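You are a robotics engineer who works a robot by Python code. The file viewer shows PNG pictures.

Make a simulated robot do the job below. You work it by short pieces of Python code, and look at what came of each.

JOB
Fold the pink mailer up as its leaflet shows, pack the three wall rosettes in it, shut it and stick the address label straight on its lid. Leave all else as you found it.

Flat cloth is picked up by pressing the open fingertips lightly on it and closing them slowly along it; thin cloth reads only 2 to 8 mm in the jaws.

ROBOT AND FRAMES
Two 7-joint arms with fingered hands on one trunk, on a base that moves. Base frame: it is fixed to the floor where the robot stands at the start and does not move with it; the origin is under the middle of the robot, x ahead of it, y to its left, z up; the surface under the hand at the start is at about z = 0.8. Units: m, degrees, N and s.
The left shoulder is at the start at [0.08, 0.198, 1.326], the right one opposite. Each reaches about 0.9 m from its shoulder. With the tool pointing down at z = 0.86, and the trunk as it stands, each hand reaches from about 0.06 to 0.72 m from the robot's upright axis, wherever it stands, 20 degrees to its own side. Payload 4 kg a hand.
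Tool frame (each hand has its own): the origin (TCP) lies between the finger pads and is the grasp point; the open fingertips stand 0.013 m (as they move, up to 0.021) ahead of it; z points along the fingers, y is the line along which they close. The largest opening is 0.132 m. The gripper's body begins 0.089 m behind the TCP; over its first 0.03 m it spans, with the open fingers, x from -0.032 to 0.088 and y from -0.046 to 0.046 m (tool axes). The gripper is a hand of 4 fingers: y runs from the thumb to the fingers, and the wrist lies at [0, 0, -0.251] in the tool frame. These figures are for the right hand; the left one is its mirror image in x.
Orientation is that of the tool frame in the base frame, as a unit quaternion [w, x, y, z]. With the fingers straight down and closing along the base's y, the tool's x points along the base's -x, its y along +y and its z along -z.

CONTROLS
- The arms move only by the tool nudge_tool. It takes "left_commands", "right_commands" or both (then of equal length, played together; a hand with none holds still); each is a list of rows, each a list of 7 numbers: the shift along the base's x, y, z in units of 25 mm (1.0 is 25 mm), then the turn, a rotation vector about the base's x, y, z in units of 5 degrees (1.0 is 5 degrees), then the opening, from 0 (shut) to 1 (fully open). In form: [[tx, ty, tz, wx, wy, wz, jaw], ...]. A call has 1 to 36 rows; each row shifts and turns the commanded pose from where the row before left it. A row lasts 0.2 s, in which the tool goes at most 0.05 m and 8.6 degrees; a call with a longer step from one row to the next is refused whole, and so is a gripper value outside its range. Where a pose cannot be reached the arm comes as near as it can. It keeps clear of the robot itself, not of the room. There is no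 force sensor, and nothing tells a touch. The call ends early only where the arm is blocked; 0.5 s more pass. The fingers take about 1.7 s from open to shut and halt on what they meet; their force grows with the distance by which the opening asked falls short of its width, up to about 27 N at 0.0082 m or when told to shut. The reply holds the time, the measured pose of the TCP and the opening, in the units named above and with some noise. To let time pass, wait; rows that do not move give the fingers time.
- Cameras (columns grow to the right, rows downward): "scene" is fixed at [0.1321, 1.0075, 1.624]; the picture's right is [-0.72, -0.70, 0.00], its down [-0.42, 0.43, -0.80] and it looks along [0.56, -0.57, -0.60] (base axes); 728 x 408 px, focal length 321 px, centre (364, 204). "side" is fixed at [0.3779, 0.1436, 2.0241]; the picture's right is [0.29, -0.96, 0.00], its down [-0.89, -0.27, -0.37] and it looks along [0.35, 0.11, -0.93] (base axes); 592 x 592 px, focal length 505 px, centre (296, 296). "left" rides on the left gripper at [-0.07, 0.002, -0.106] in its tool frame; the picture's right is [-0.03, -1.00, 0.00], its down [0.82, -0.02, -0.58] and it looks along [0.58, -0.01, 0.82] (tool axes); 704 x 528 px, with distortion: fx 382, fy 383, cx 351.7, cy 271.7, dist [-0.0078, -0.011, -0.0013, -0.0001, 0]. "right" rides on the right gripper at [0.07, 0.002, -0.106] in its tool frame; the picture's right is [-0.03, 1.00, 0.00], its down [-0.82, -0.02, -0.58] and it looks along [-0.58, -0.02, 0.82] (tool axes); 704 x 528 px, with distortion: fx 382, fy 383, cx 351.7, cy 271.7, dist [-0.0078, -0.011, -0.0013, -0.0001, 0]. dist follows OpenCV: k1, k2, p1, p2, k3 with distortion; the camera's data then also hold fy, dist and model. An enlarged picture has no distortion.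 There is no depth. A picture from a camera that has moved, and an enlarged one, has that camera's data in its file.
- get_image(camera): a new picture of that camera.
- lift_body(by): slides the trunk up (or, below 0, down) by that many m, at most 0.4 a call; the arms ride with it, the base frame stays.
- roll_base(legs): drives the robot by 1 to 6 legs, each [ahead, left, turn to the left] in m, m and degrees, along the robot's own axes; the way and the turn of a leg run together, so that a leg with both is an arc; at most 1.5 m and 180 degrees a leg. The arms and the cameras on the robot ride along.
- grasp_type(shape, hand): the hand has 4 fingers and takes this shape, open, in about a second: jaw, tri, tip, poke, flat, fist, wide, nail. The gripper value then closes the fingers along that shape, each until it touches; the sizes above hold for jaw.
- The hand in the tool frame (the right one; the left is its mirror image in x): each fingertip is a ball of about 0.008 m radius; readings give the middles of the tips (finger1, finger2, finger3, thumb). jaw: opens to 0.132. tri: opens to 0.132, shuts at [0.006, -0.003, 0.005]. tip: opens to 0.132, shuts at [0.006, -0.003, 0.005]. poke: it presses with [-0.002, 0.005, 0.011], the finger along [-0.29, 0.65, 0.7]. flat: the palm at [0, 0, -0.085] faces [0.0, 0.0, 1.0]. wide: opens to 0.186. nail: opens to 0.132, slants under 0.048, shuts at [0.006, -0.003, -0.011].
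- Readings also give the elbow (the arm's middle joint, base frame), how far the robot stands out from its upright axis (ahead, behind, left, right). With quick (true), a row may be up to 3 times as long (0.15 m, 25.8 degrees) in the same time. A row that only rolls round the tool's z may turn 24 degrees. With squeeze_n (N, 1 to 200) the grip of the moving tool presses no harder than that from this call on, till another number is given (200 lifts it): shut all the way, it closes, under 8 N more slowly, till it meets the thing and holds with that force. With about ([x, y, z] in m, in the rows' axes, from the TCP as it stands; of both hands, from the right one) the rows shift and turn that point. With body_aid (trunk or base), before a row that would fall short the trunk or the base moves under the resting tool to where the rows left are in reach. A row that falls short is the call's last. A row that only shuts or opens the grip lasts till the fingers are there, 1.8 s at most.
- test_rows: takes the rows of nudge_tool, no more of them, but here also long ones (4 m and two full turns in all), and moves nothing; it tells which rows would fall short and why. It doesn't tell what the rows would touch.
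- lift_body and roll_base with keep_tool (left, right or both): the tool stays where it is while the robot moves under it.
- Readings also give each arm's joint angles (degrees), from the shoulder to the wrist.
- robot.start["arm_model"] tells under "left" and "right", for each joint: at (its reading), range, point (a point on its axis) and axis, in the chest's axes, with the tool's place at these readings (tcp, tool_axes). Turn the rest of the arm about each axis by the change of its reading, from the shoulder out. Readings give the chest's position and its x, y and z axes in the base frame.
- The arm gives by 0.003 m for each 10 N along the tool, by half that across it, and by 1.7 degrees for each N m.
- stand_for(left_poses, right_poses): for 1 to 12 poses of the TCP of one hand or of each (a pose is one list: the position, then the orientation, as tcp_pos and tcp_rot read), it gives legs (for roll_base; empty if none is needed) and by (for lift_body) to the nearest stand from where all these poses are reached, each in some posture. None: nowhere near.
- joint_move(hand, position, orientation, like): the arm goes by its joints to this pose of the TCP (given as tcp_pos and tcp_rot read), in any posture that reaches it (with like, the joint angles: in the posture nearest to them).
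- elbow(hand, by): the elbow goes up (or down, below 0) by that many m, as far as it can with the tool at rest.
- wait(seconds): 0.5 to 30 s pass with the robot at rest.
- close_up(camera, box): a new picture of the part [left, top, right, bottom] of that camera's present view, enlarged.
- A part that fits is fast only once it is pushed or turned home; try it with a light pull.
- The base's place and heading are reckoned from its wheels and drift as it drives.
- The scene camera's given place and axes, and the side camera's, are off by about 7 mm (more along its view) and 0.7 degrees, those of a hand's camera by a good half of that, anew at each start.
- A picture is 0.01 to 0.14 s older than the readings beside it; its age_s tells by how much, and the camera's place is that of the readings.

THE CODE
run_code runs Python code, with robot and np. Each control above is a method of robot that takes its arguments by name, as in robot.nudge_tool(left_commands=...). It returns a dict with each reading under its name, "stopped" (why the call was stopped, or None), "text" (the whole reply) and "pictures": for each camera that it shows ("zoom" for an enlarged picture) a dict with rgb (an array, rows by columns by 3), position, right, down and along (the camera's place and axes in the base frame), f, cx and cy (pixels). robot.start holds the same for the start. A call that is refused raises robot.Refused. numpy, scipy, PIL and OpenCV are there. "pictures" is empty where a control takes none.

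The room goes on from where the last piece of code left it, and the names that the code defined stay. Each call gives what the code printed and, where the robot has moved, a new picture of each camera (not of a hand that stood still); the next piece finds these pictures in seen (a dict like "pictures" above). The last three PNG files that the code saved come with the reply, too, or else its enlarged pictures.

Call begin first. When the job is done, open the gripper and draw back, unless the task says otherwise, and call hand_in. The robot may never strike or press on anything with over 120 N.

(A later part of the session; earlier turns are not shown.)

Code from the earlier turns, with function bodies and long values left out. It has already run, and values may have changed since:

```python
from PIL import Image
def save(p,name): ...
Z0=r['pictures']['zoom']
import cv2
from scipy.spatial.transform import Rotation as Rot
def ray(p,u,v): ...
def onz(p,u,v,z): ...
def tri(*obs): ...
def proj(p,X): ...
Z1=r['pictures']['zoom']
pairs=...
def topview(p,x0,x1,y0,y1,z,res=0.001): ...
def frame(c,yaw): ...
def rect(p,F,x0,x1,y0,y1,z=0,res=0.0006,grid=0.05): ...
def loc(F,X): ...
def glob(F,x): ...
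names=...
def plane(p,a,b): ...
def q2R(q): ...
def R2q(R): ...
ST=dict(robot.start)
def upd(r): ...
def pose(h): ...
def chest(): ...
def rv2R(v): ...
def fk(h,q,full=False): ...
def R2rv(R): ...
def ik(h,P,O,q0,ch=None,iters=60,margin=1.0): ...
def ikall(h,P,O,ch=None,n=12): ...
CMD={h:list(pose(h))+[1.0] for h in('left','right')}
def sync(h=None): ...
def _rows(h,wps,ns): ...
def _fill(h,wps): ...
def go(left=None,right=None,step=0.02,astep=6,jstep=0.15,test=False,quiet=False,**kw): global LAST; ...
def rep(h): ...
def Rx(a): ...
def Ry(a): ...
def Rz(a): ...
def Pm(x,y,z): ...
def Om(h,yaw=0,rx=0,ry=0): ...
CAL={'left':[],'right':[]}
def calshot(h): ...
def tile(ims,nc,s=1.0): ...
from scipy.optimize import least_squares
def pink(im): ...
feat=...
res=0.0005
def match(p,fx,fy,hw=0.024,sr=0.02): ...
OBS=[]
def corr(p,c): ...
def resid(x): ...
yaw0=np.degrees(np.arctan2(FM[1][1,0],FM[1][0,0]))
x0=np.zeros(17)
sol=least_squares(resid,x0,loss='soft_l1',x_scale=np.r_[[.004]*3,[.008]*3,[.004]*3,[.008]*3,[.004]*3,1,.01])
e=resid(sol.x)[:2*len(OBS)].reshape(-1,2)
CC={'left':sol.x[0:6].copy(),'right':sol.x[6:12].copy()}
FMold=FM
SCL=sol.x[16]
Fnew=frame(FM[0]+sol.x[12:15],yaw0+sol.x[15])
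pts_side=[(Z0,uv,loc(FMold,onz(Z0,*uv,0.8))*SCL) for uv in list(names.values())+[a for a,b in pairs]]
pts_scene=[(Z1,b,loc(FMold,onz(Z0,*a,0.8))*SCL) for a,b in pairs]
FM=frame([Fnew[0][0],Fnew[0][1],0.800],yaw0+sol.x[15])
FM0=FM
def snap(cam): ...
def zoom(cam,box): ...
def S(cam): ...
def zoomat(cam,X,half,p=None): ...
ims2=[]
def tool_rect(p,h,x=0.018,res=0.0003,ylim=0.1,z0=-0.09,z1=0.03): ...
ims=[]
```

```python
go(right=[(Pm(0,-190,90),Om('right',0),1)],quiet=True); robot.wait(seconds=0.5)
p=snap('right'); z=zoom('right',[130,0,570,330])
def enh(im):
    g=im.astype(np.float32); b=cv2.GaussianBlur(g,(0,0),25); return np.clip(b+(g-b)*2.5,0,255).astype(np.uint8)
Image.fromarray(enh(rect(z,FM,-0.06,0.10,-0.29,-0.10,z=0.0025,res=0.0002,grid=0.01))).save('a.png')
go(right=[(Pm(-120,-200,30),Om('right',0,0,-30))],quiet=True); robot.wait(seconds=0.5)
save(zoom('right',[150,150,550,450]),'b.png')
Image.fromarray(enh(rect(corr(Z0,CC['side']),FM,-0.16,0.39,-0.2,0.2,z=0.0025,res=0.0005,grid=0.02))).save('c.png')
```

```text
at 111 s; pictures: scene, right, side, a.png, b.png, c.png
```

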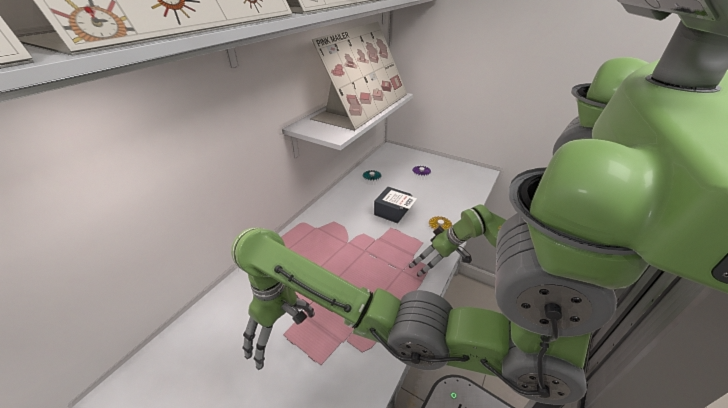

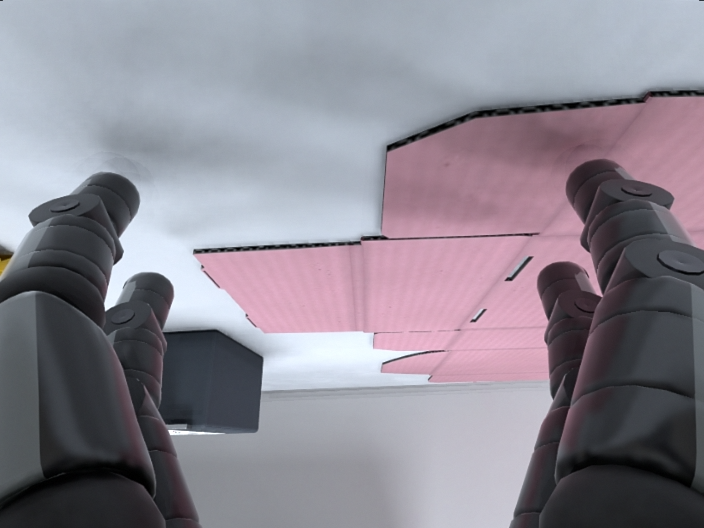

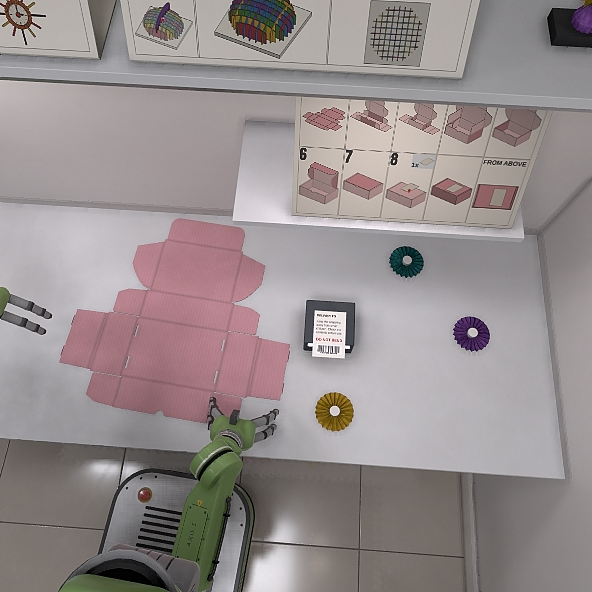

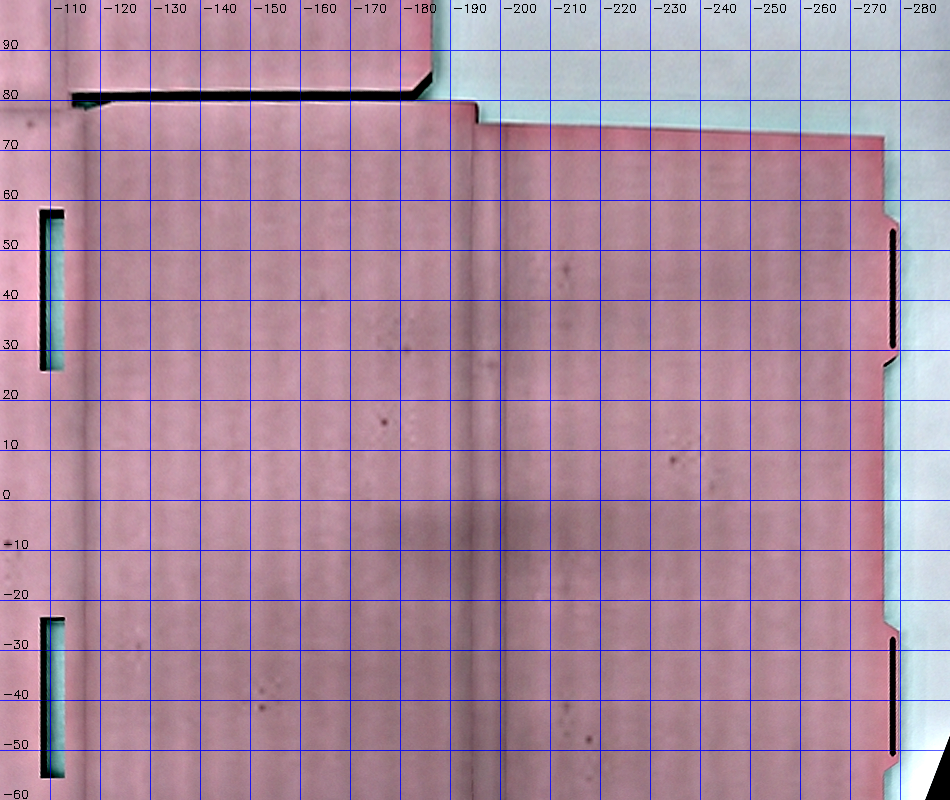

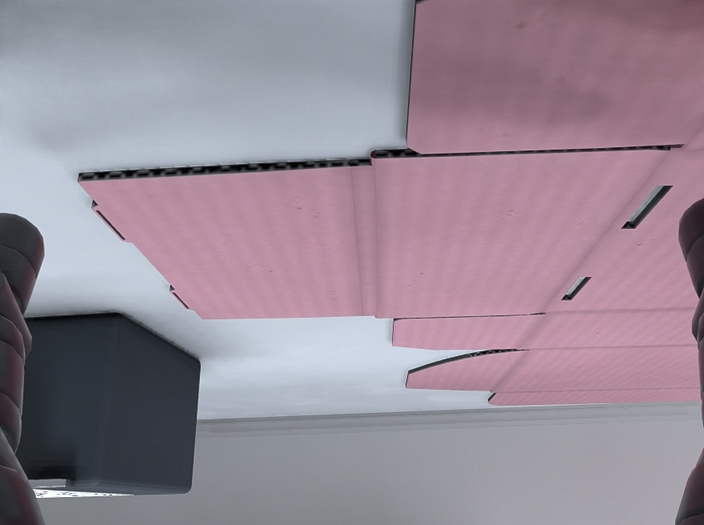

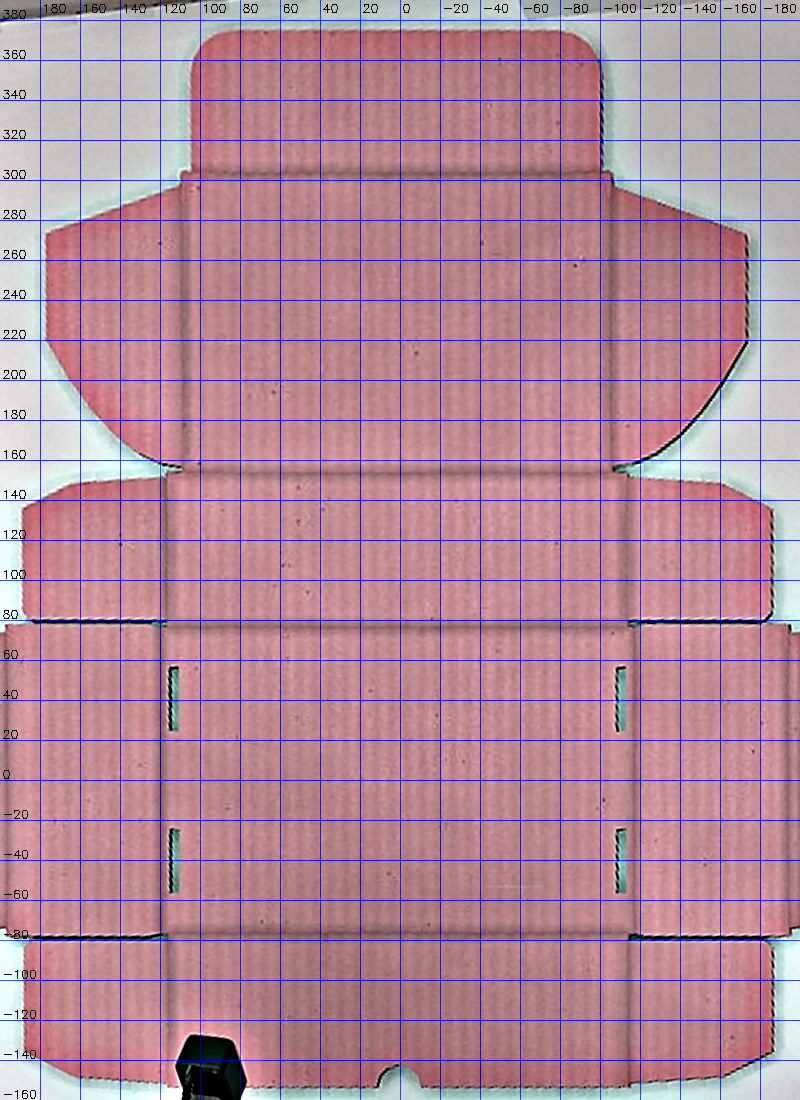

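```python
FM=frame(glob(FM0,[0,0.001,0]),6.54)
TH=2.6
def mirror(pl): return [(x,-y) for x,y in pl]
# name: parent, hinge point, hinge axis (positive folds upward/inward), polygon (flat coords, mm)
PAN={'base':(None,None,None,[(-77,-118),(77,-118),(77,118),(-77,118)]),
'F':('base',(-77,0),(0,1,0),[(-77,-114.7),(-77,114.7),(-153.5,114.7),(-153.5,-114.7)]),
'B':('base',(77,0),(0,-1,0),[(77,-114.7),(77,114.7),(154,114.7),(154,-114.7)]),
'lid':('B',(154,0),(0,-1,0),[(154,-107),(154,107),(303.5,107),(303.5,-107)]),
'tuck':('lid',(303.5,0),(0,-1,0),[(303.5,-102.5),(303.5,102.5),(359,102.5),(370,98),(375,87),(375,-87),(370,-98),(359,-102.5)])}
for sd,sg in(('L',1),('R',-1)):
    m=(lambda pl:pl) if sg==1 else mirror
    PAN['eF'+sd]=('F',(0,114.7*sg),(sg,0,0),m([(-80,114.7),(-80,184),(-83,187),(-135,187),(-148,162),(-152,114.7)]))
    PAN['eB'+sd]=('B',(0,114.7*sg),(sg,0,0),m([(80,114.7),(80,184),(83,187),(135,187),(148,162),(152,114.7)]))
    PAN['o'+sd]=('base',(0,118*sg),(sg,0,0),m([(-78.5,118),(78.5,118),(78.5,195.5),(-78.5,195.5)]))
    PAN['s'+sd]=('o'+sd,(0,195.5*sg),(sg,0,0),m([(-74.3,195.5),(74.3,195.5),(74.3,202),(-74.3,202)]))
    PAN['i'+sd]=('s'+sd,(0,202*sg),(sg,0,0),m([(-74.3,202),(74.3,202),(71.5,277.5),(55,277.5),(53,280.5),(28,280.5),(26,277.5),(-26,277.5),(-28,280.5),(-53,280.5),(-55,277.5),(-71.5,277.5)]))
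    PAN['w'+sd]=('lid',(0,107*sg),(sg,0,0),m([(156,107),(160,124),(169,139),(190,157),(220,175),(273,175),(297,107)]))
ANG={k:0. for k in PAN if k!='base'}
BOX=[0.,0.,0.]  # x,y (mm), yaw in frame FM
def panelT(A=None,B=None):
    A={**ANG,**(A or {})}; B=BOX if B is None else B
    T={'base':(Rz(B[2]),np.array([B[0],B[1],TH/2]))}
    for k,(par,hp,ax,pl) in PAN.items():
        if par is None: continue
        R,t=T[par]; Rh=rv2R(np.array(ax,float)*np.radians(A[k])); hp=np.array([*hp,0.])
        T[k]=(R@Rh,R@(hp-Rh@hp)+t)
    return T
def ppt(k,x,y,n=0,A=None,B=None):
    R,t=panelT(A,B)[k]; return R@np.array([x,y,n],float)+t
def polys(A=None,B=None):
    T=panelT(A,B); return {k:np.c_[np.array(PAN[k][3],float),np.zeros(len(PAN[k][3]))]@T[k][0].T+T[k][1] for k in PAN}
def M2W(X): return np.atleast_2d(X)/1000.@FM[1].T+FM[0]
def W2M(X): return (np.array(X)-FM[0])@FM[1]*1000
def overlay(p,A=None,B=None,only=None,col=(0,255,0)):
    im=np.ascontiguousarray(np.asarray(p['rgb']).astype(np.uint8)).copy()
    for k,pl in polys(A,B).items():
        if only and k not in only: continue
        for a,b in zip(pl,np.roll(pl,-1,0)):
            W=M2W(np.linspace(a,b,8)); dep=(W-p['position'])@p['along']
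            uv=proj(p,W); xy=np.abs((uv-[p['cx'],p['cy']])/p['f']).max(1)
            lat=np.linalg.norm(np.cross(W-p['position'],p['along']),axis=1)
            uv=uv[(dep>0.02)&(lat<1.8*dep)]
            if len(uv)>1: cv2.polylines(im,[(uv*16).astype(np.int32)],False,col,1,cv2.LINE_AA,4)
    return im
JT=np.array([0,0.3,0.6,1.0])
def handcaps(h,j):
    f=lambda v:np.interp(j,JT,v)
    tip=(8+66*j,5);dip=(f([19,39,54,68]),f([-14,-15,-18,-18.5]));pip=(f([35,49,55,56]),f([-41,-45,-49,-49]));mcp=(30,-89)
    caps=[]
    for sx in(1,-1):
        for sy in(1,-1):
            pt=lambda a:np.array([18*sx,a[0]*sy,a[1]],float); n='%s%s'%('+' if sx>0 else '-','+' if sy>0 else '-')
            caps+=[('tip'+n,pt(tip),pt(dip),8.2),('mid'+n,pt(dip),pt(pip),9.5),('prox'+n,pt(pip),pt(mcp),11)]
    for sx in(1,-1):
        for sy in (1,0,-1): caps.append(('palm',np.array([17.*sx,31.*sy,-104]),np.array([14.*sx,25.*sy,-135]),15))
    m=1 if h=='right' else -1
    caps+=[('cam',np.array([74.*m,0,-112]),np.array([74.*m,0,-113]),17),('camarm',np.array([74.*m,0,-115]),np.array([30.*m,0,-135]),7),('wrist',np.array([0,0,-165.]),np.array([0,0,-255.]),38)]
    return caps
def handpts(h,P,O,j):
    Pm_=W2M(P);Om_=FM[1].T@O; pts=[];rad=[];nm=[]
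    for n,a,b,r in handcaps(h,j):
        k=max(2,int(np.linalg.norm(b-a)/(r*0.5))+1)
        pts.append(np.linspace(a,b,k)@Om_.T+Pm_);rad+=[r]*k;nm+=[n]*k
    return np.vstack(pts),np.array(rad),nm
def dpoly(X,k,T):
    R,t=T[k]; L=(X-t)@R; pl=np.array(PAN[k][3],float); a=pl;b=np.roll(pl,-1,0); d=b-a
    w=L[:,None,:2]-a[None]; s_=np.clip((w*d).sum(-1)/(d*d).sum(-1),0,1); de=np.linalg.norm(w-s_[...,None]*d,axis=-1).min(1)
    y=L[:,1:2];x=L[:,0:1]; cr=((a[:,1]>y)!=(b[:,1]>y))&(x<d[:,0]*(y-a[:,1])/np.where(d[:,1]==0,1e-9,d[:,1])+a[:,0])
    de[cr.sum(1)%2==1]=0
    return np.hypot(de,L[:,2])-TH/2
def clear(h,P,O,j,A=None,B=None,thr=6):
    X,r,nm=handpts(h,P,O,j); T=panelT(A,B); out={}
    for k in PAN:
        d=dpoly(X,k,T)-r; i=d.argmin()
        if d[i]<thr: out[k]=(nm[i],round(float(d[i]),1))
    d=X[:,2]-r;i=d.argmin()
    if d[i]<thr: out['table']=(nm[i],round(float(d[i]),1))
    return out
def armpts(h,q,ch=None):
    c,Rc=ch or chest(); P,O,pts,axs=fk(h,q,True); W=W2M(pts@Rc.T+c); X=[];r=[]
    for a,b,rr in((1,2,60),(2,3,60),(3,4,55),(4,5,42)):
        X.append(np.linspace(W[a],W[b],8)); r+=[rr]*8
    return np.vstack(X),np.array(r)
def hh(L,R,qs=None):
    X,r,n=handpts('left',*L);Y,s_,m=handpts('right',*R)
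    if qs:
        a,ra=armpts('left',qs[0]);b,rb=armpts('right',qs[1]);X=np.vstack([X,a]);r=np.r_[r,ra];n=n+['arm']*len(a);Y=np.vstack([Y,b]);s_=np.r_[s_,rb];m=m+['arm']*len(b)
    D=np.linalg.norm(X[:,None]-Y[None],axis=-1)-r[:,None]-s_[None]; i,k=np.unravel_index(D.argmin(),D.shape); return round(float(D[i,k]),1),n[i],m[k]
def place(h,X,O,tp):
    # TCP position that puts tool point tp (mm) at X (mm, frame FM)
    return Pm(*X)-O@np.array(tp,float)/1000
def reach(h,P,O):
    q,e=ik(h,P,O,ST[h+'_joint angles']); return np.round(q).astype(int),round(e*1000,1)
for tilt in (30,40,50):
  for x in(-165,-100):
    O=Om('left',-90,0,-tilt); P=place('left',(x,60,9),O,(0,47.6,5)); print(tilt,x,reach('left',P,O),clear('left',P,O,0.6))
Image.fromarray(overlay(S('right'))).save('a.png')
```

```text
30 -165 (array([-40, -51,  55,  91, 136,  85,  17]), 0.0) {'F': ('tip-+', 4.3), 'table': ('tip-+', 0.8)}
30 -100 (array([-31, -40,  55,  81, 140,  84,   8]), 0.1) {'F': ('tip-+', -1.8), 'table': ('tip-+', 0.8)}
40 -165 (array([-47, -53,  48,  96, 128,  76,  32]), 0.2) {'F': ('tip++', 4.3), 'table': ('tip++', 0.8)}
40 -100 (array([-36, -44,  50,  88, 135,  73,  21]), 0.0) {'F': ('tip++', -1.8), 'table': ('tip++', 0.8)}
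50 -165 (array([-57, -53,  42,  98, 114,  73,  49]), 0.1) {'F': ('tip-+', 4.3), 'table': ('tip-+', 0.8)}
50 -100 (array([-42, -46,  43,  92, 124,  64,  37]), 0.0) {'F': ('tip-+', -1.8), 'table': ('tip-+', 0.8)}
at 111 s; pictures: a.png
```

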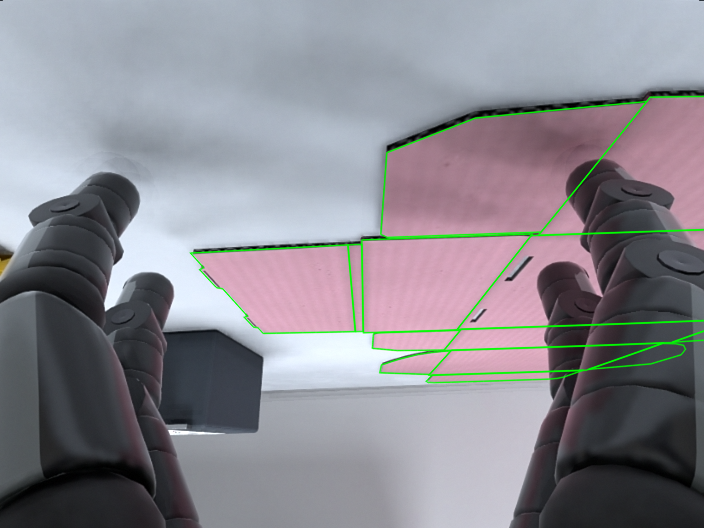

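```python
sync()
upd(robot.grasp_type(shape='nail',hand='left')); CMD['left'][2]=1.0
OL=Om('left',-90,0,-8); OR=Om('right',90,45,0)
PL=place('left',(-172,60,16),OL,(0,31,-11)); PR=Pm(-150,-70,55)
print(reach('left',PL,OL),reach('right',PR,OR),hh((PL,OL,0.6),(PR,OR,1)),clear('right',PR,OR,1,thr=30))
go(right=[(Pm(-120,-180,80),),(PR,OR)],left=[(Pm(-100,150,90),Om('left',-45),0.36),(PL+[0,0,0.03],OL)])
go(left=[(PL,)]); print(ST['left_fingertips'])
def tips(h):
    P,O=pose(h); return W2M(P+np.array(ST[h+'_fingertips'])@O.T)
print(tips('left'))
save(zoomat('right',Pm(-165,42,12),55),'a.png')
```

```text
(array([-30, -43,  65,  72, 143, 105,  -4]), 0.0) (array([ 13,  -3, -12, 121, 163, 151, -60]), 27.8) (77.9, 'prox+-', 'tip--') {'base': ('tip+-', 27.9), 'F': ('tip+-', 27.9)}
STOPPED None
t: 115.4
left_tcp_pos: [0.4754, 0.6368, 0.8807]
left_tcp_rot: [-0.009, 0.918, -0.397, 0.011]
left_grip_width: 0.0481
left_shape: nail
left_elbow: [0.1687, 0.6661, 1.0896]
right_tcp_pos: [0.4941, 0.3362, 0.873]
right_tcp_rot: [0.269, -0.151, 0.949, 0.058]
right_grip_width: 0.1314
right_shape: jaw
right_elbow: [0.0644, 0.2682, 1.0436]
right hand out of reach, approached as far as the arm can: row 14 (row 14: the arm would meet the robot's body; short by 0.005 m and 4.0 degrees)
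left joints allow a turn about the tool's z of: [180.0, -190.0]
right joints allow a turn about the tool's z of: [120.0, -220.0]
trunk travel left (down, up): [-0.744, 0.096]
robot x, y, heading: [0.0991, 0.4621, 7.0]
stands out: [0.474, 0.275, 0.289, 0.275]
left M: [-106.8  134.    80.7] err [0. 0. 0.] aerr [0. 0. 0.] w 0.0481 q [-13 -42  77  70 132 130   2]
right M: [-122.5 -166.8   73. ] err [0. 0. 0.] aerr [0. 0. 0.] w 0.1314 q [  4 -47  30 122 164  88  50]
left M: [-143.    58.4   10.3] err [-3.2 -1.6  0.9] aerr [0.2 0.  0.1] w 0.0481 q [-29 -37  62  72 139 118  25]
[[-0.0181, 0.0319, -0.011], [0.0176, 0.0319, -0.0115], [0.0176, -0.0315, -0.011], [-0.0177, -0.0312, -0.0113]]
[[-179.6647   53.6975   20.268 ]
 [-158.3023   25.1033   21.1406]
 [-107.5397   63.0718   22.3074]
 [-128.9245   91.1601   22.2308]]
at 117 s; pictures: scene, right, left, side, a.png
```

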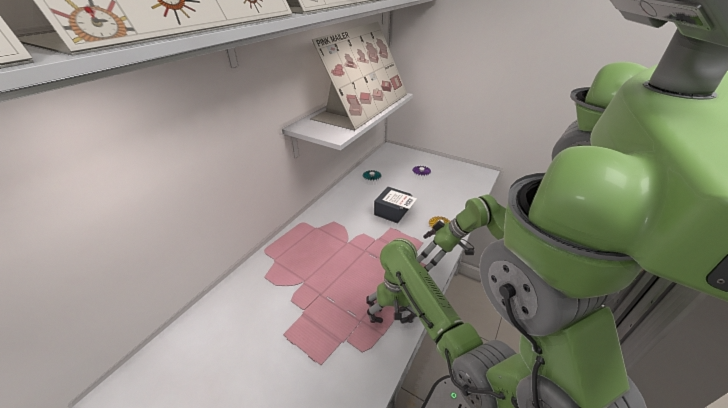

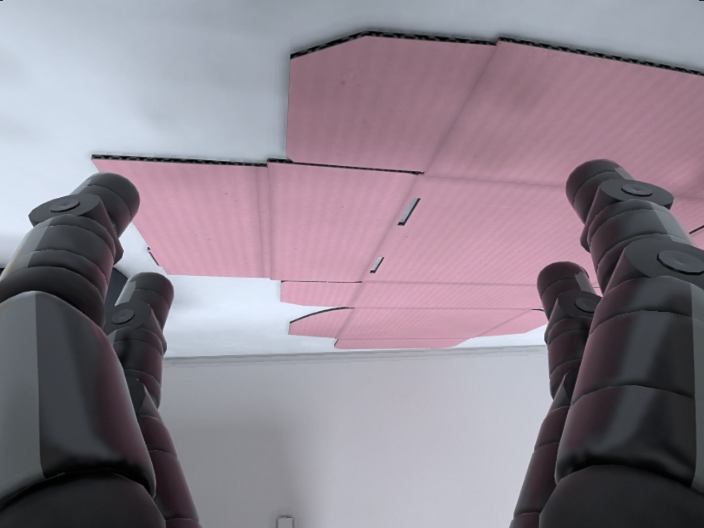

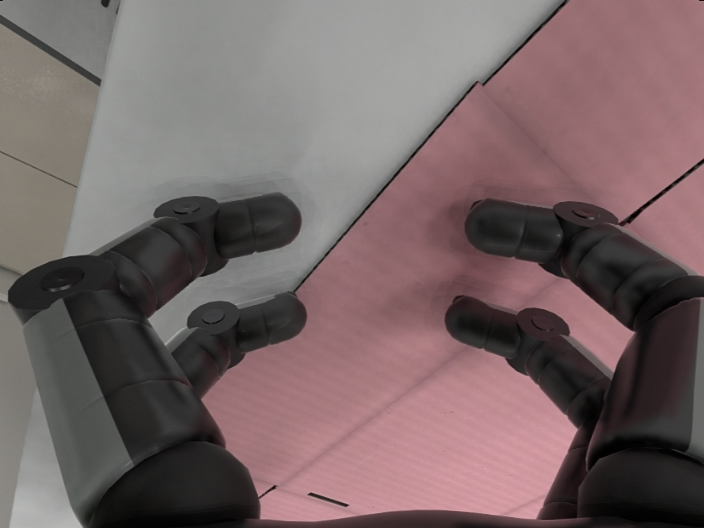

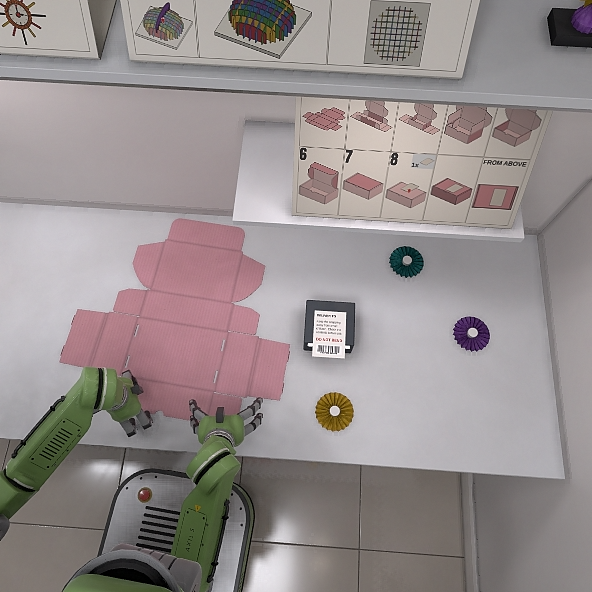

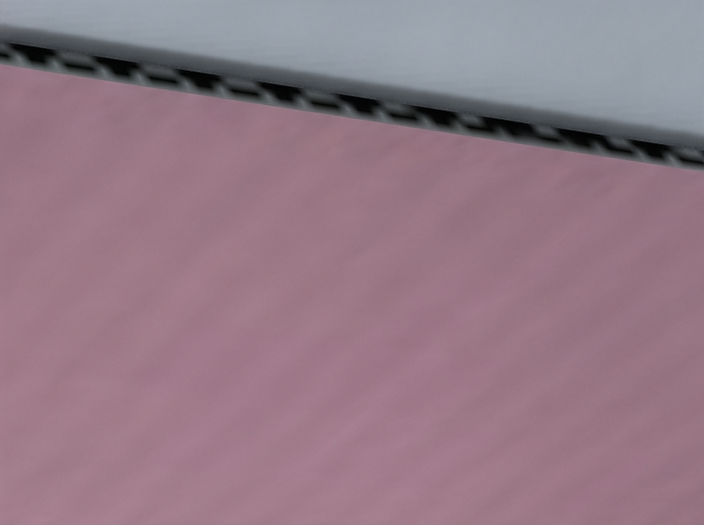

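```python
class Stop(Exception): pass
_go=go
def pretest(left=None,right=None):
    W={h:_fill(h,w) for h,w in(('left',left),('right',right)) if w is not None}
    m=max(len(w) for w in W.values())
    for h in W: W[h]+= [W[h][-1]]*(m-len(W[h]))
    if m>36:
        idx=np.linspace(0,m-1,36).round().astype(int); W={h:[W[h][i] for i in idx] for h in W}; m=36
    r=robot.test_rows(**{h+'_commands':_rows(h,W[h],[1]*m)[0] for h in W})
    return 'every row is in reach' in r['text'],r['text']
def mv(left=None,right=None,check=True,**kw):
    if check:
        ok,t=pretest(left,right)
        if not ok: print(t); raise Stop('unreachable')
    if not _go(left,right,**kw): raise Stop('stopped')
def fix(*hs,tol=0.0006,quiet=True):
    # in free air: take the reading as the command and close the gap
    T={h:(CMD[h][0].copy(),CMD[h][1].copy()) for h in hs}
    upd(robot.wait(seconds=0.5))
    need={h:[T[h]] for h in hs if np.linalg.norm(pose(h)[0]-T[h][0])>tol or np.linalg.norm(R2rv(pose(h)[1]@T[h][1].T))>0.006}
    for h in need: sync(h)
    if need: mv(**need,check=False,quiet=quiet)
def up(h,dz): return CMD[h][0]+np.array([0,0,dz/1000.])
def dM(h,dx,dy,dz): return CMD[h][0]+FM[1]@np.array([dx,dy,dz])/1000.
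sync()
mv(left=[(up('left',25),),(PL+[0,0,0.012],OL)],right=[(Pm(-60,-120,80),Om('right',40)),(Pm(-40,-75,30),Om('right',90),0.0)])
fix('left','right',quiet=False)
print(tips('right'),tips('left'))
```

```text
left M: [-137.5   59.9   21.7] err [ 2.3 -0.1  0.3] aerr [-0.2  0.3 -0.5] w 0.0481 q [-30 -43  65  76 141 111  -7]
right M: [-41.2 -74.   30.4] err [-1.2  1.   0.4] aerr [-0.1 -0.2  0.3] w 0.0271 q [-17 -14  51  66 134 128 -28]
left M: [-138.7   60.5   20.5] err [ 1.   0.5 -0.9] aerr [0.  0.  0.2] w 0.0481 q [-31 -44  65  76 140 110  -6]
right M: [-39.9 -75.8  30.6] err [ 0.1 -0.8  0.6] aerr [-0.  -0.2  0.1] w 0.0 q [-17 -14  51  65 134 128 -28]
[[-44.0592 -94.4375  25.6912]
 [-45.5266 -58.2402  25.5813]
 [-35.0298 -57.6205  26.3109]
 [-34.7585 -94.5202  25.5175]] [[-171.9019   78.493    26.9831]
 [-171.8441   42.7928   27.4669]
 [-108.9859   43.0137   35.7498]
 [-109.4501   78.3121   36.0166]]
at 123 s; pictures: scene, right, left, side
```

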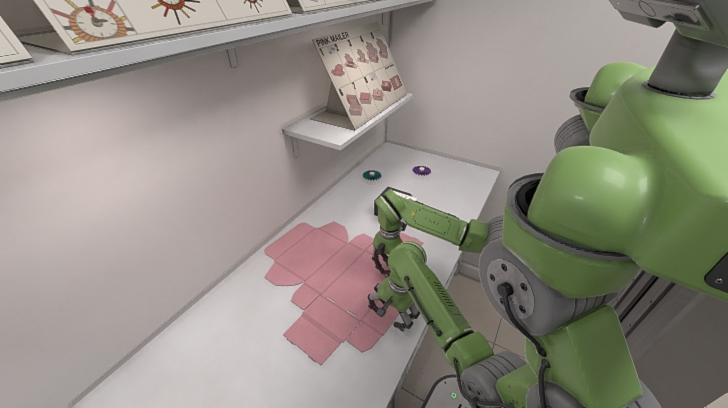

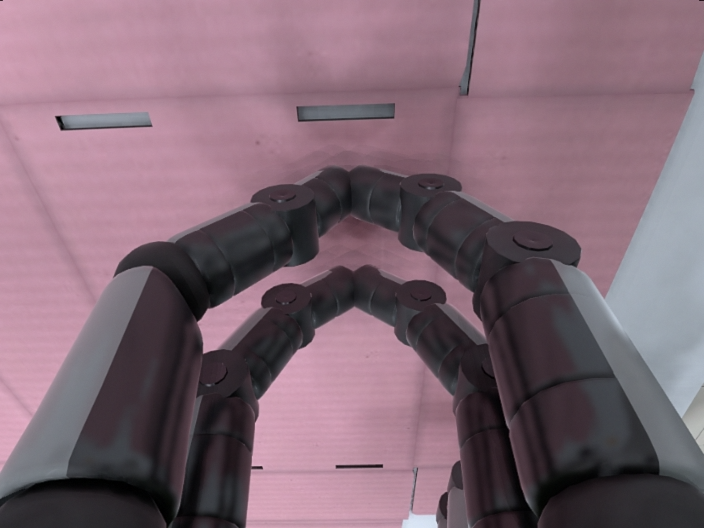

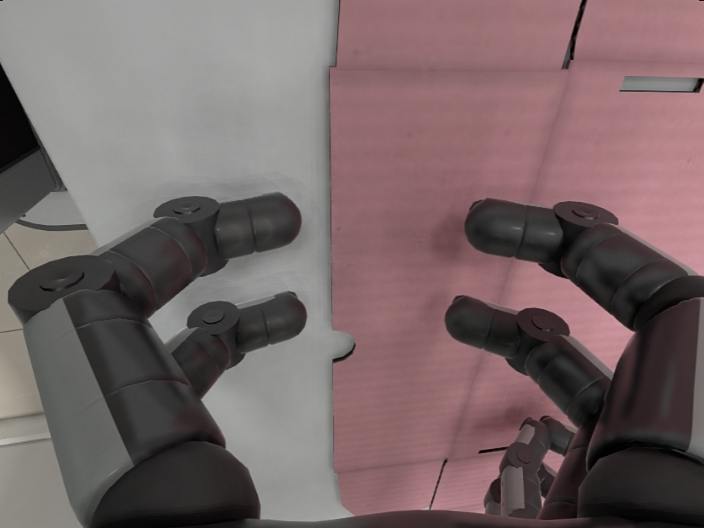

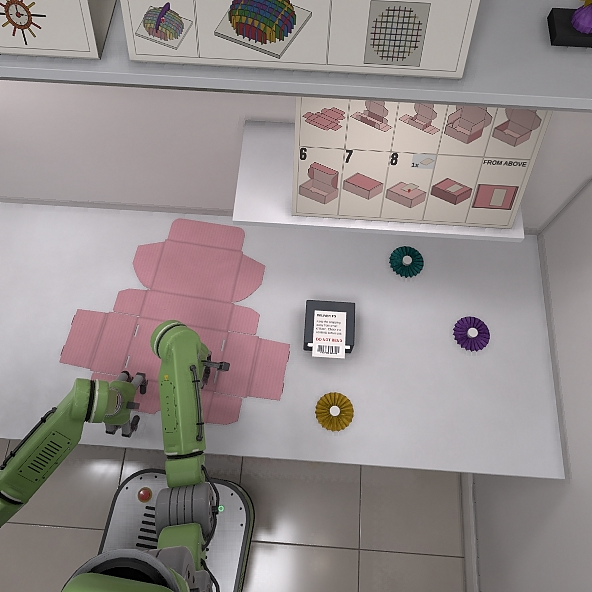

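```python
mv(right=[(Pm(-60,-70,45),None,1.0),(Pm(-140,-50,30),Om('right',90,12))])
ims=[]
for z in (14,11,9,8,7,6):
    mv(left=[(place('left',(-172,60,z),OL,(0,31,-11)),)],quiet=True,check=False); upd(robot.wait(seconds=0.5)); print(z,W2M(pose('left')[0])[2].round(1),W2M(CMD['left'][0])[2].round(1),tips('left')[:,2].round(1))
    if z in(14,7): ims.append(zoomat('right',Pm(-170,42,8),44)['rgb'])
tile(ims,2).save('a.png')
```

```text
right M: [-140.5  -50.9   32.9] err [-0.5 -0.9  2.9] aerr [-0.   0.   0.3] w 0.1319 q [-17 -34  51  88 148 124 -23]
14 6.7 7.4 [13.1 13.6 22.  22.3]
11 4.9 4.4 [11.4 11.8 20.1 20.5]
9 0.7 2.4 [ 7.2  7.6 15.9 16.3]
8 0.7 1.4 [ 7.2  7.7 15.9 16.2]
7 0.3 0.4 [ 6.8  7.3 15.5 15.8]
6 0.3 -0.6 [ 6.8  7.3 15.5 15.8]
at 132 s; pictures: scene, right, left, side, a.png
```

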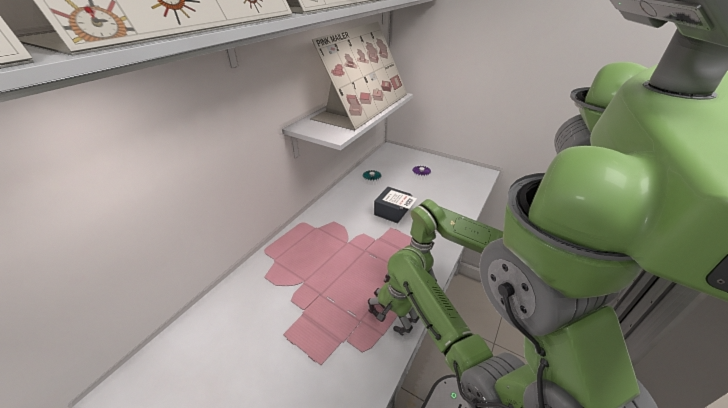

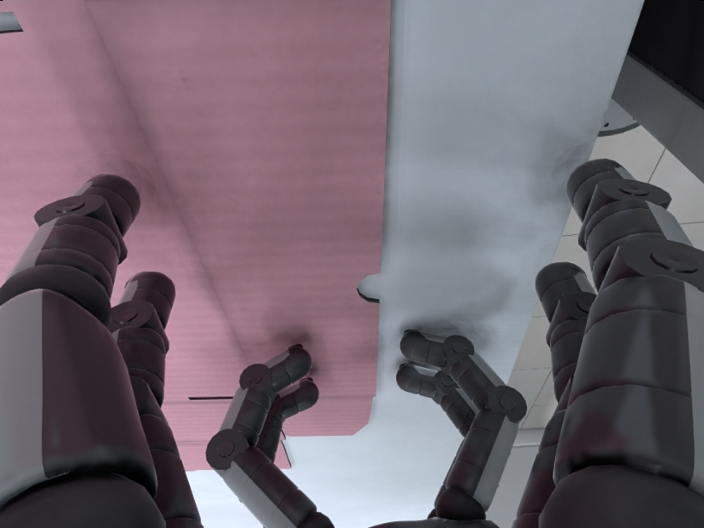

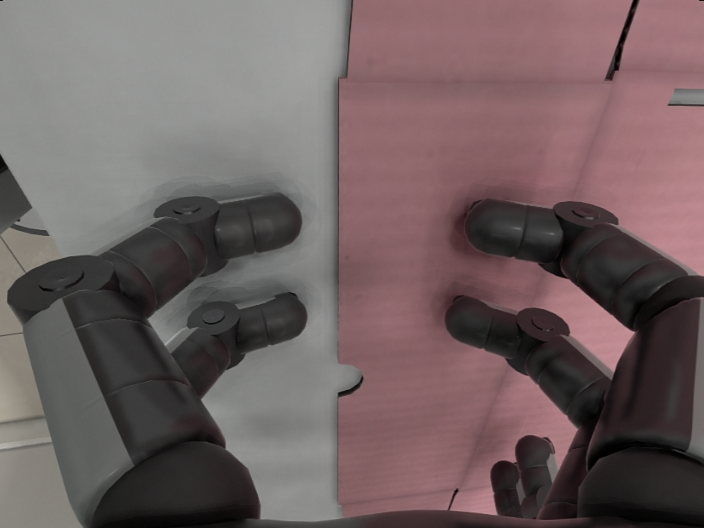

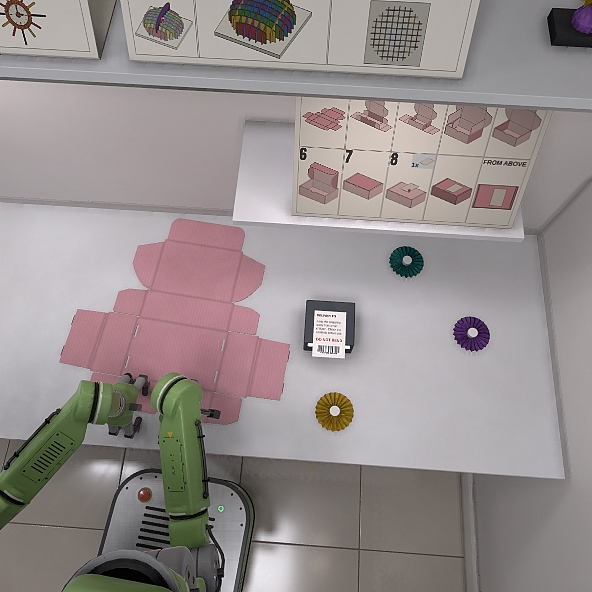

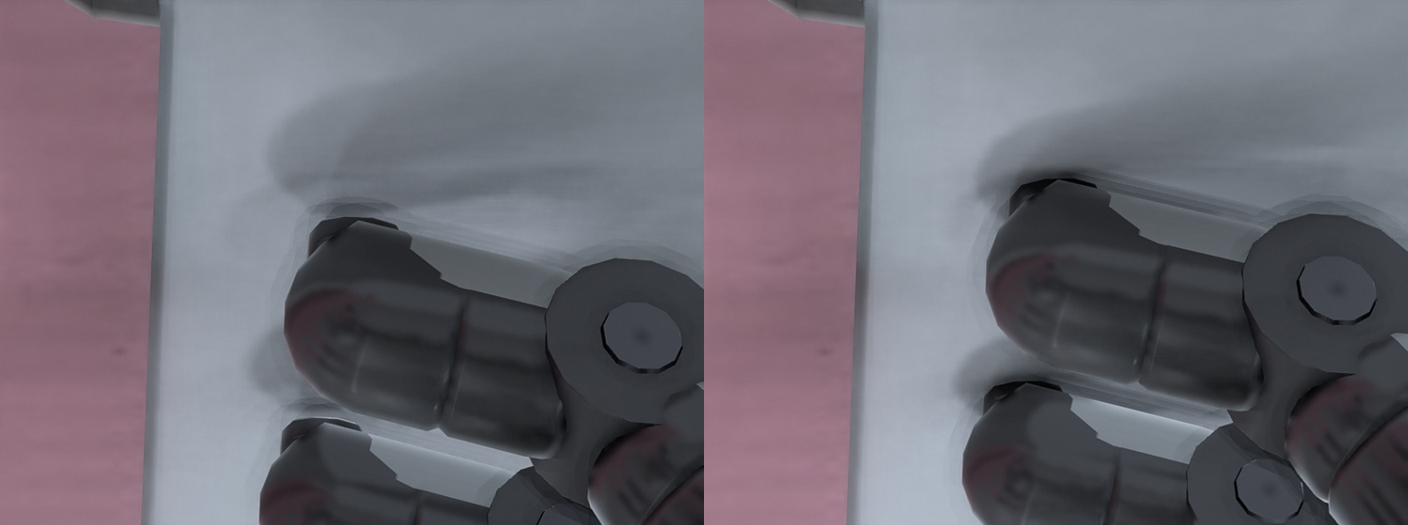

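```python
mv(right=[(Pm(-60,-60,45),Om('right',90),0.3),(Pm(0,-60,28),None,0.0)]); fix('right')
mv(right=[(Pm(0,-60,13),)],step=0.005); print(tips('right'))
mv(left=[(place('left',(-172,60,7.3),OL,(0,31,-11)),)],check=False)
ims=[]
for x in (-162,-156,-150,-144):
    mv(left=[(place('left',(x,60,7.3),OL,(0,31,-11)),)],step=0.003,check=False); print(tips('left')[:2].round(1).tolist())
    ims.append(zoom('left',[200,150,440,330])['rgb'])
tile(ims,2,0.7).save('a.png')
```

```text
right M: [ -0.5 -58.8  28.8] err [-0.5  1.2  0.8] aerr [0.  0.  0.2] w 0.0177 q [-17  -3  45  58 136 125 -26]
right M: [  1.2 -59.5  17.8] err [1.2 0.5 4.8] aerr [ 0.2 -0.1 -0.1] w 0.0 q [-17  -2  43  58 138 122 -24]
[[ -2.888  -77.1779  11.7197]
 [ -2.9552 -41.4806  12.4679]
 [  4.4447 -41.2885  12.681 ]
 [  7.2071 -78.2971  14.0318]]
left M: [-139.9   60.7    1.6] err [-0.1  0.7  0.9] aerr [0.1 0.1 0.2] w 0.0485 q [-30 -42  62  75 142 107  -4]
left M: [-130.6   61.2    1.9] err [-0.8  1.2  1.2] aerr [0.1 0.1 0.2] w 0.0485 q [-30 -40  62  74 142 107  -5]
[[-163.7, 78.3, 8.6], [-163.6, 43.0, 8.2]]
left M: [-126.5   61.1    1.1] err [-2.7  1.1  0.4] aerr [0.1 0.1 0.2] w 0.0487 q [-29 -39  62  72 142 107  -6]
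[[-159.6, 78.2, 7.8], [-159.5, 42.9, 7.4]]
left M: [-119.9   60.9    1.6] err [-2.1  0.9  0.9] aerr [-0.   0.3  0.2] w 0.0487 q [-29 -38  62  72 142 108  -6]
[[-153.6, 78.9, 7.9], [-153.8, 43.1, 8.5]]
left M: [-113.7   61.7    1.7] err [-2.   1.7  1. ] aerr [-0.1  0.1  0.1] w 0.0482 q [-28 -36  62  70 142 107  -7]
[[-145.0, 80.0, 8.0], [-146.7, 44.2, 8.3]]
at 141 s; pictures: scene, right, left, side, a.png
```

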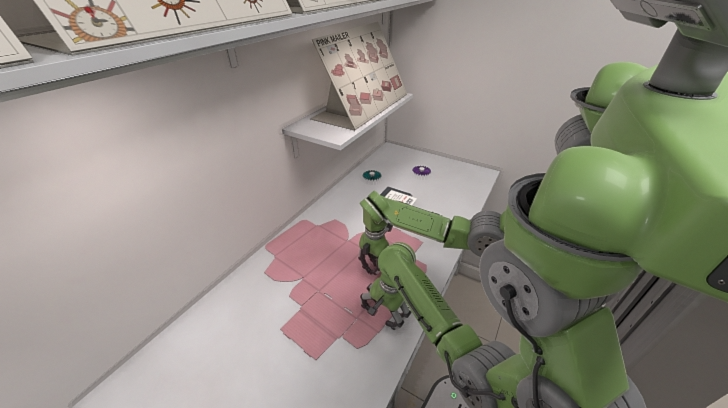

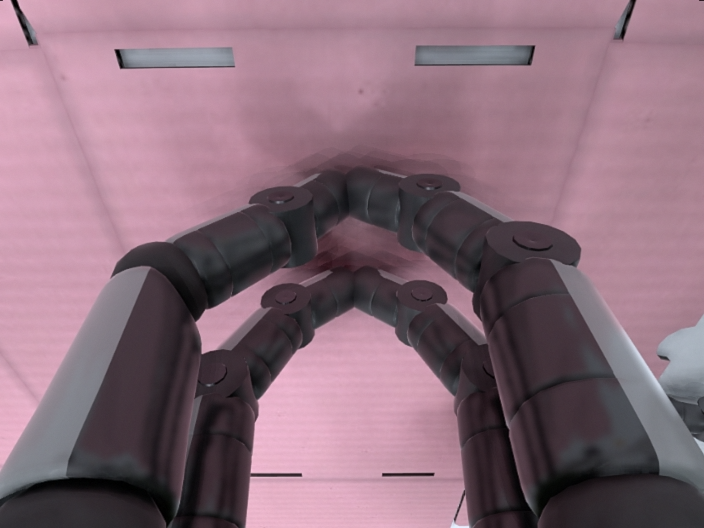

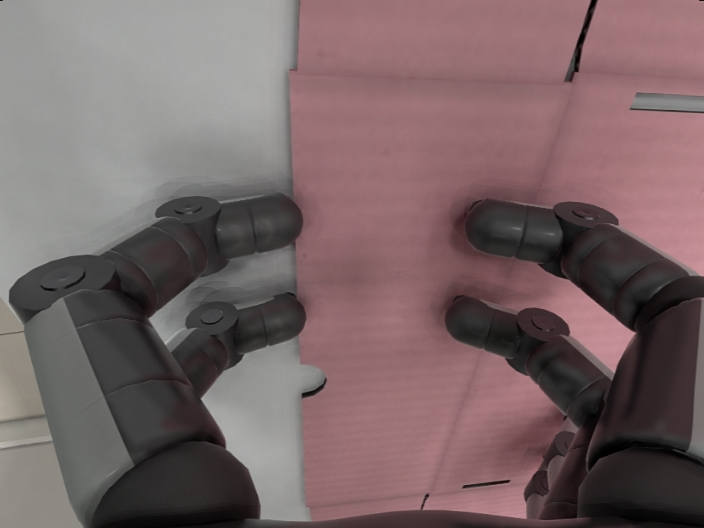

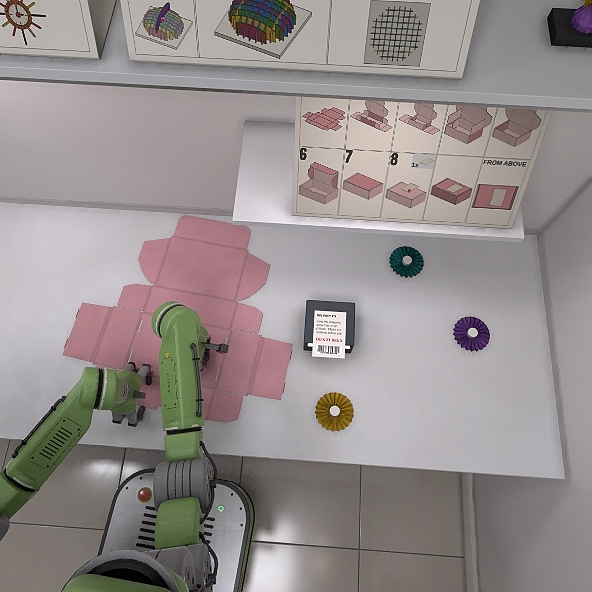

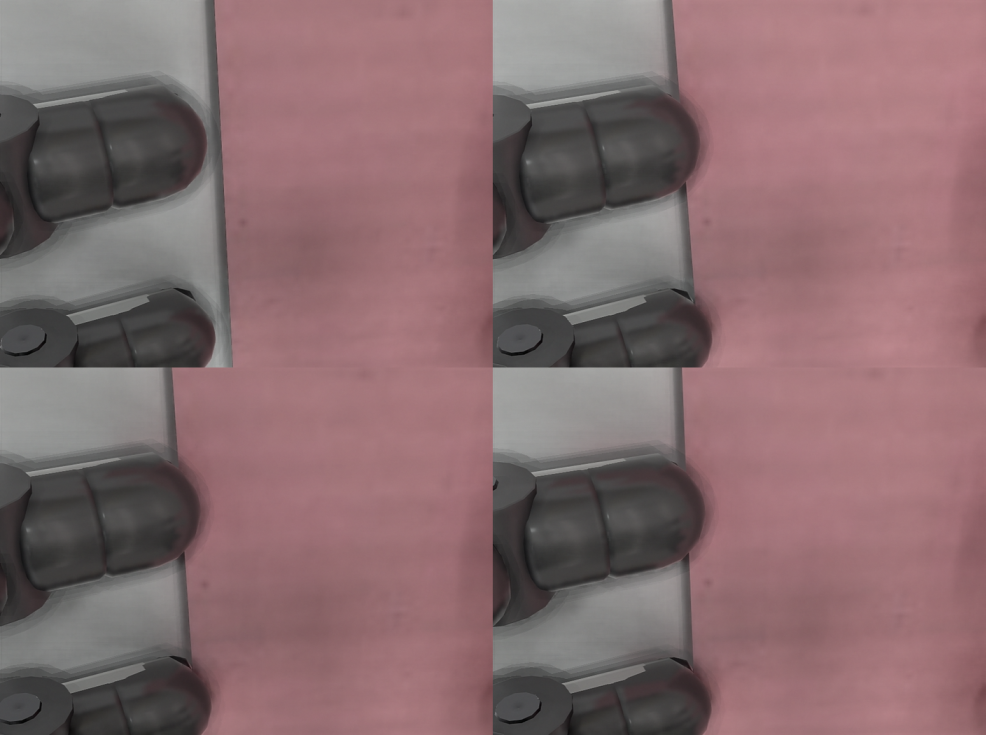

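```python
ims=[]
for x,z in ((-143,10),(-142,14),(-140.5,20)):
    mv(left=[(place('left',(x,60,z),OL,(0,31,-11)),)],step=0.002,check=False); print(tips('left')[:2].round(1).tolist())
    ims.append(zoom('left',[180,30,580,330])['rgb'])
tile(ims,3,0.7).save('a.png')
```

```text
left M: [-111.6   60.5    3.1] err [-0.9  0.5 -0.3] aerr [-0.1  0.1  0.1] w 0.0482 q [-28 -37  62  70 142 108  -7]
[[-142.9, 78.9, 9.4], [-144.9, 42.6, 8.1]]
left M: [-109.    60.3    5.2] err [ 0.8  0.3 -2.2] aerr [0.1 0.1 0.1] w 0.0489 q [-28 -36  62  70 142 108  -8]
[[-141.9, 78.2, 11.9], [-142.8, 42.1, 10.5]]
left M: [-109.5   60.9   14.5] err [-1.2  0.9  1.1] aerr [ 0.  -0.1  0.1] w 0.0479 q [-28 -37  63  71 141 110  -8]
[[-141.9, 78.9, 21.1], [-141.1, 42.1, 21.1]]
at 144 s; pictures: scene, left, side, a.png
```

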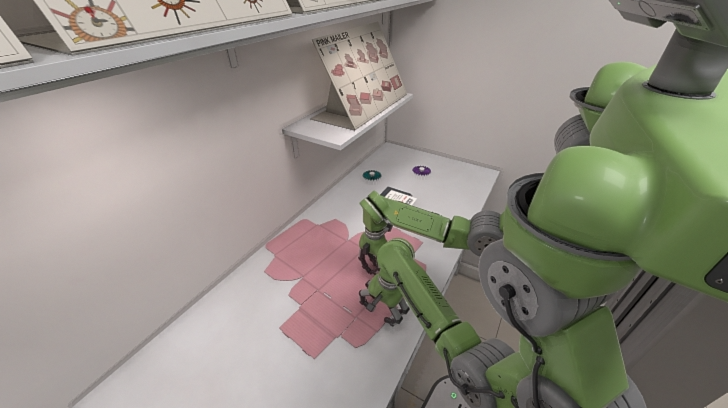

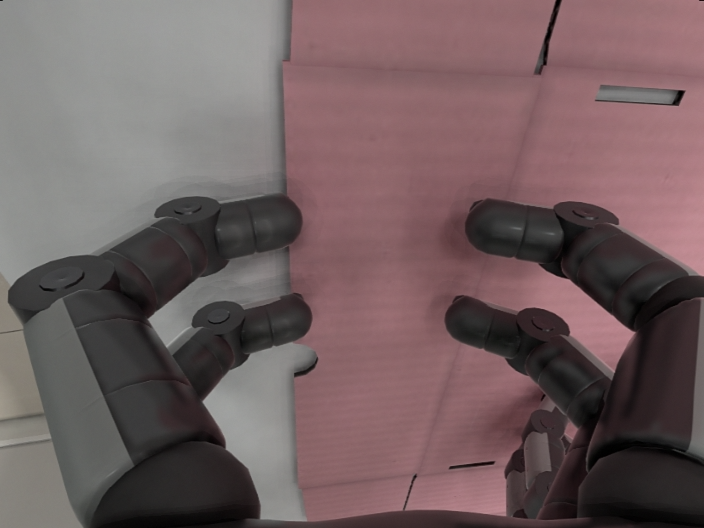

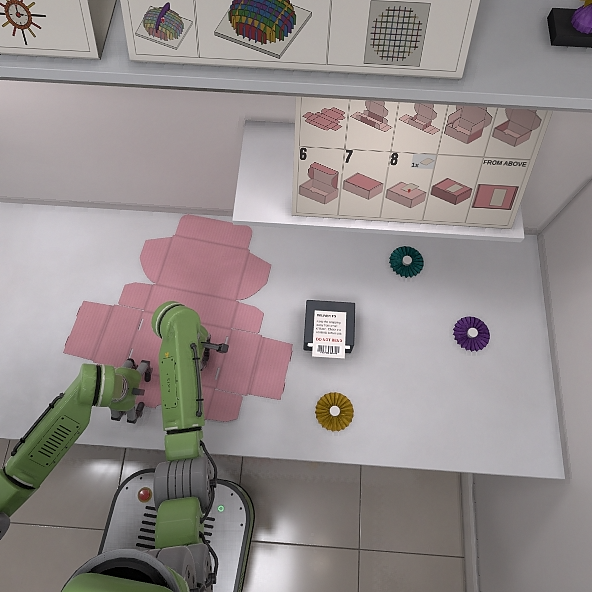

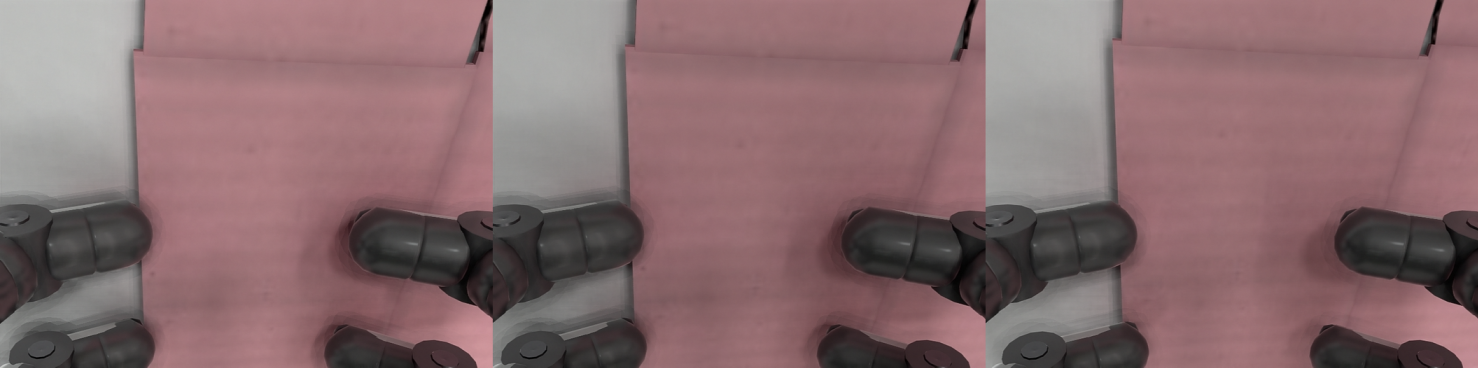

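```python
def setv(x,vs):
    A={};B=list(BOX)
    for v,k in zip(x,vs):
        if k in('x','y','yaw'): B[('x','y','yaw').index(k)]=v
        else: A[k]=v
    return A,B
def getv(vs): return np.array([BOX[('x','y','yaw').index(k)] if k in('x','y','yaw') else ANG[k] for k in vs],float)
def commit(x,vs):
    A,B=setv(x,vs); ANG.update({k:float(v) for k,v in A.items()}); BOX[:]=[float(b) for b in B]
def fit(obs,vs,keep=True):
    def rs(x):
        A,B=setv(x,vs); T=panelT(A,B)
        return np.concatenate([(proj(p,M2W(T[k][0]@np.array([a,b,0.])+T[k][1]))[0]-np.array(uv))*np.linalg.norm(M2W(T['base'][1])[0]-p['position'])/p['f']*1000 for p,(k,a,b),uv in obs]+[(x-getv(vs))*0.005])
    so=least_squares(rs,getv(vs),loss='soft_l1',f_scale=2); print(dict(zip(vs,so.x.round(1).tolist())),'res mm',np.hypot(*so.fun[:2*len(obs)].reshape(-1,2).T).round(1))
    if keep: commit(so.x,vs)
def segmask(p):
    f=np.asarray(p['rgb']).astype(np.float32); s_=f.sum(-1)/3
    pk=((f[...,0]-f[...,1])/(s_+20)>0.11)&(f[...,0]>75)
    tb=(~pk)&(np.abs(f[...,0]-f[...,1])<22)&(f[...,2]>f[...,1]-14)&(s_>112)
    return pk,tb
def sil(p,A=None,B=None,ss=1):
    H,W=np.asarray(p['rgb']).shape[:2]; m=np.zeros((H,W),np.uint8)
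    for k,pl in polys(A,B).items():
        X=M2W(np.vstack([np.linspace(a,b,4)[:-1] for a,b in zip(pl,np.roll(pl,-1,0))])); dep=(X-p['position'])@p['along']
        if dep.min()<0.02: continue
        pp=p if np.abs(proj(dict(p,dist=None),X)).max()<1100 else dict(p,dist=None)
        cv2.fillPoly(m,[(np.clip(proj(pp,X),-5000,5000)*16).astype(np.int32)],255,cv2.LINE_AA,4)
    return m
def silfit(ps,vs,keep=True,steps=(4,2,1,0.5,0.25)):
    Ms=[segmask(p) for p in ps]
    def cost(x):
        A,B=setv(x,vs); c=0
        for p,(pk,tb) in zip(ps,Ms):
            m=cv2.erode(sil(p,A,B),np.ones((1,1)))/255.; c+=((1-m)[pk].sum()+m[tb].sum())
        return c
    x=getv(vs); c=cost(x)
    for st in steps:
        for it in range(12):
            imp=False
            for i,k in enumerate(vs):
                for sg in(1,-1):
                    while True:
                        y=x.copy(); y[i]+=sg*st*(0.3 if k=='yaw' else 1); cy=cost(y)
                        if cy<c: x,c,imp=y,cy,True
                        else: break
            if not imp: break
    print(dict(zip(vs,x.round(1).tolist())),round(c))
    if keep: commit(x,vs)
zs=zoom('side',[40,190,310,460]); silfit([zs],['x','y','yaw'])
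pl_=S('left'); silfit([pl_],['F','eFL'])
tile([overlay(zs),overlay(pl_)],2).save('a.png')
```

```text
{'x': 13.5, 'y': -3.0, 'yaw': -2.4} 1928
{'F': 0.0, 'eFL': 18.5} 3730
at 144 s; pictures: a.png
```

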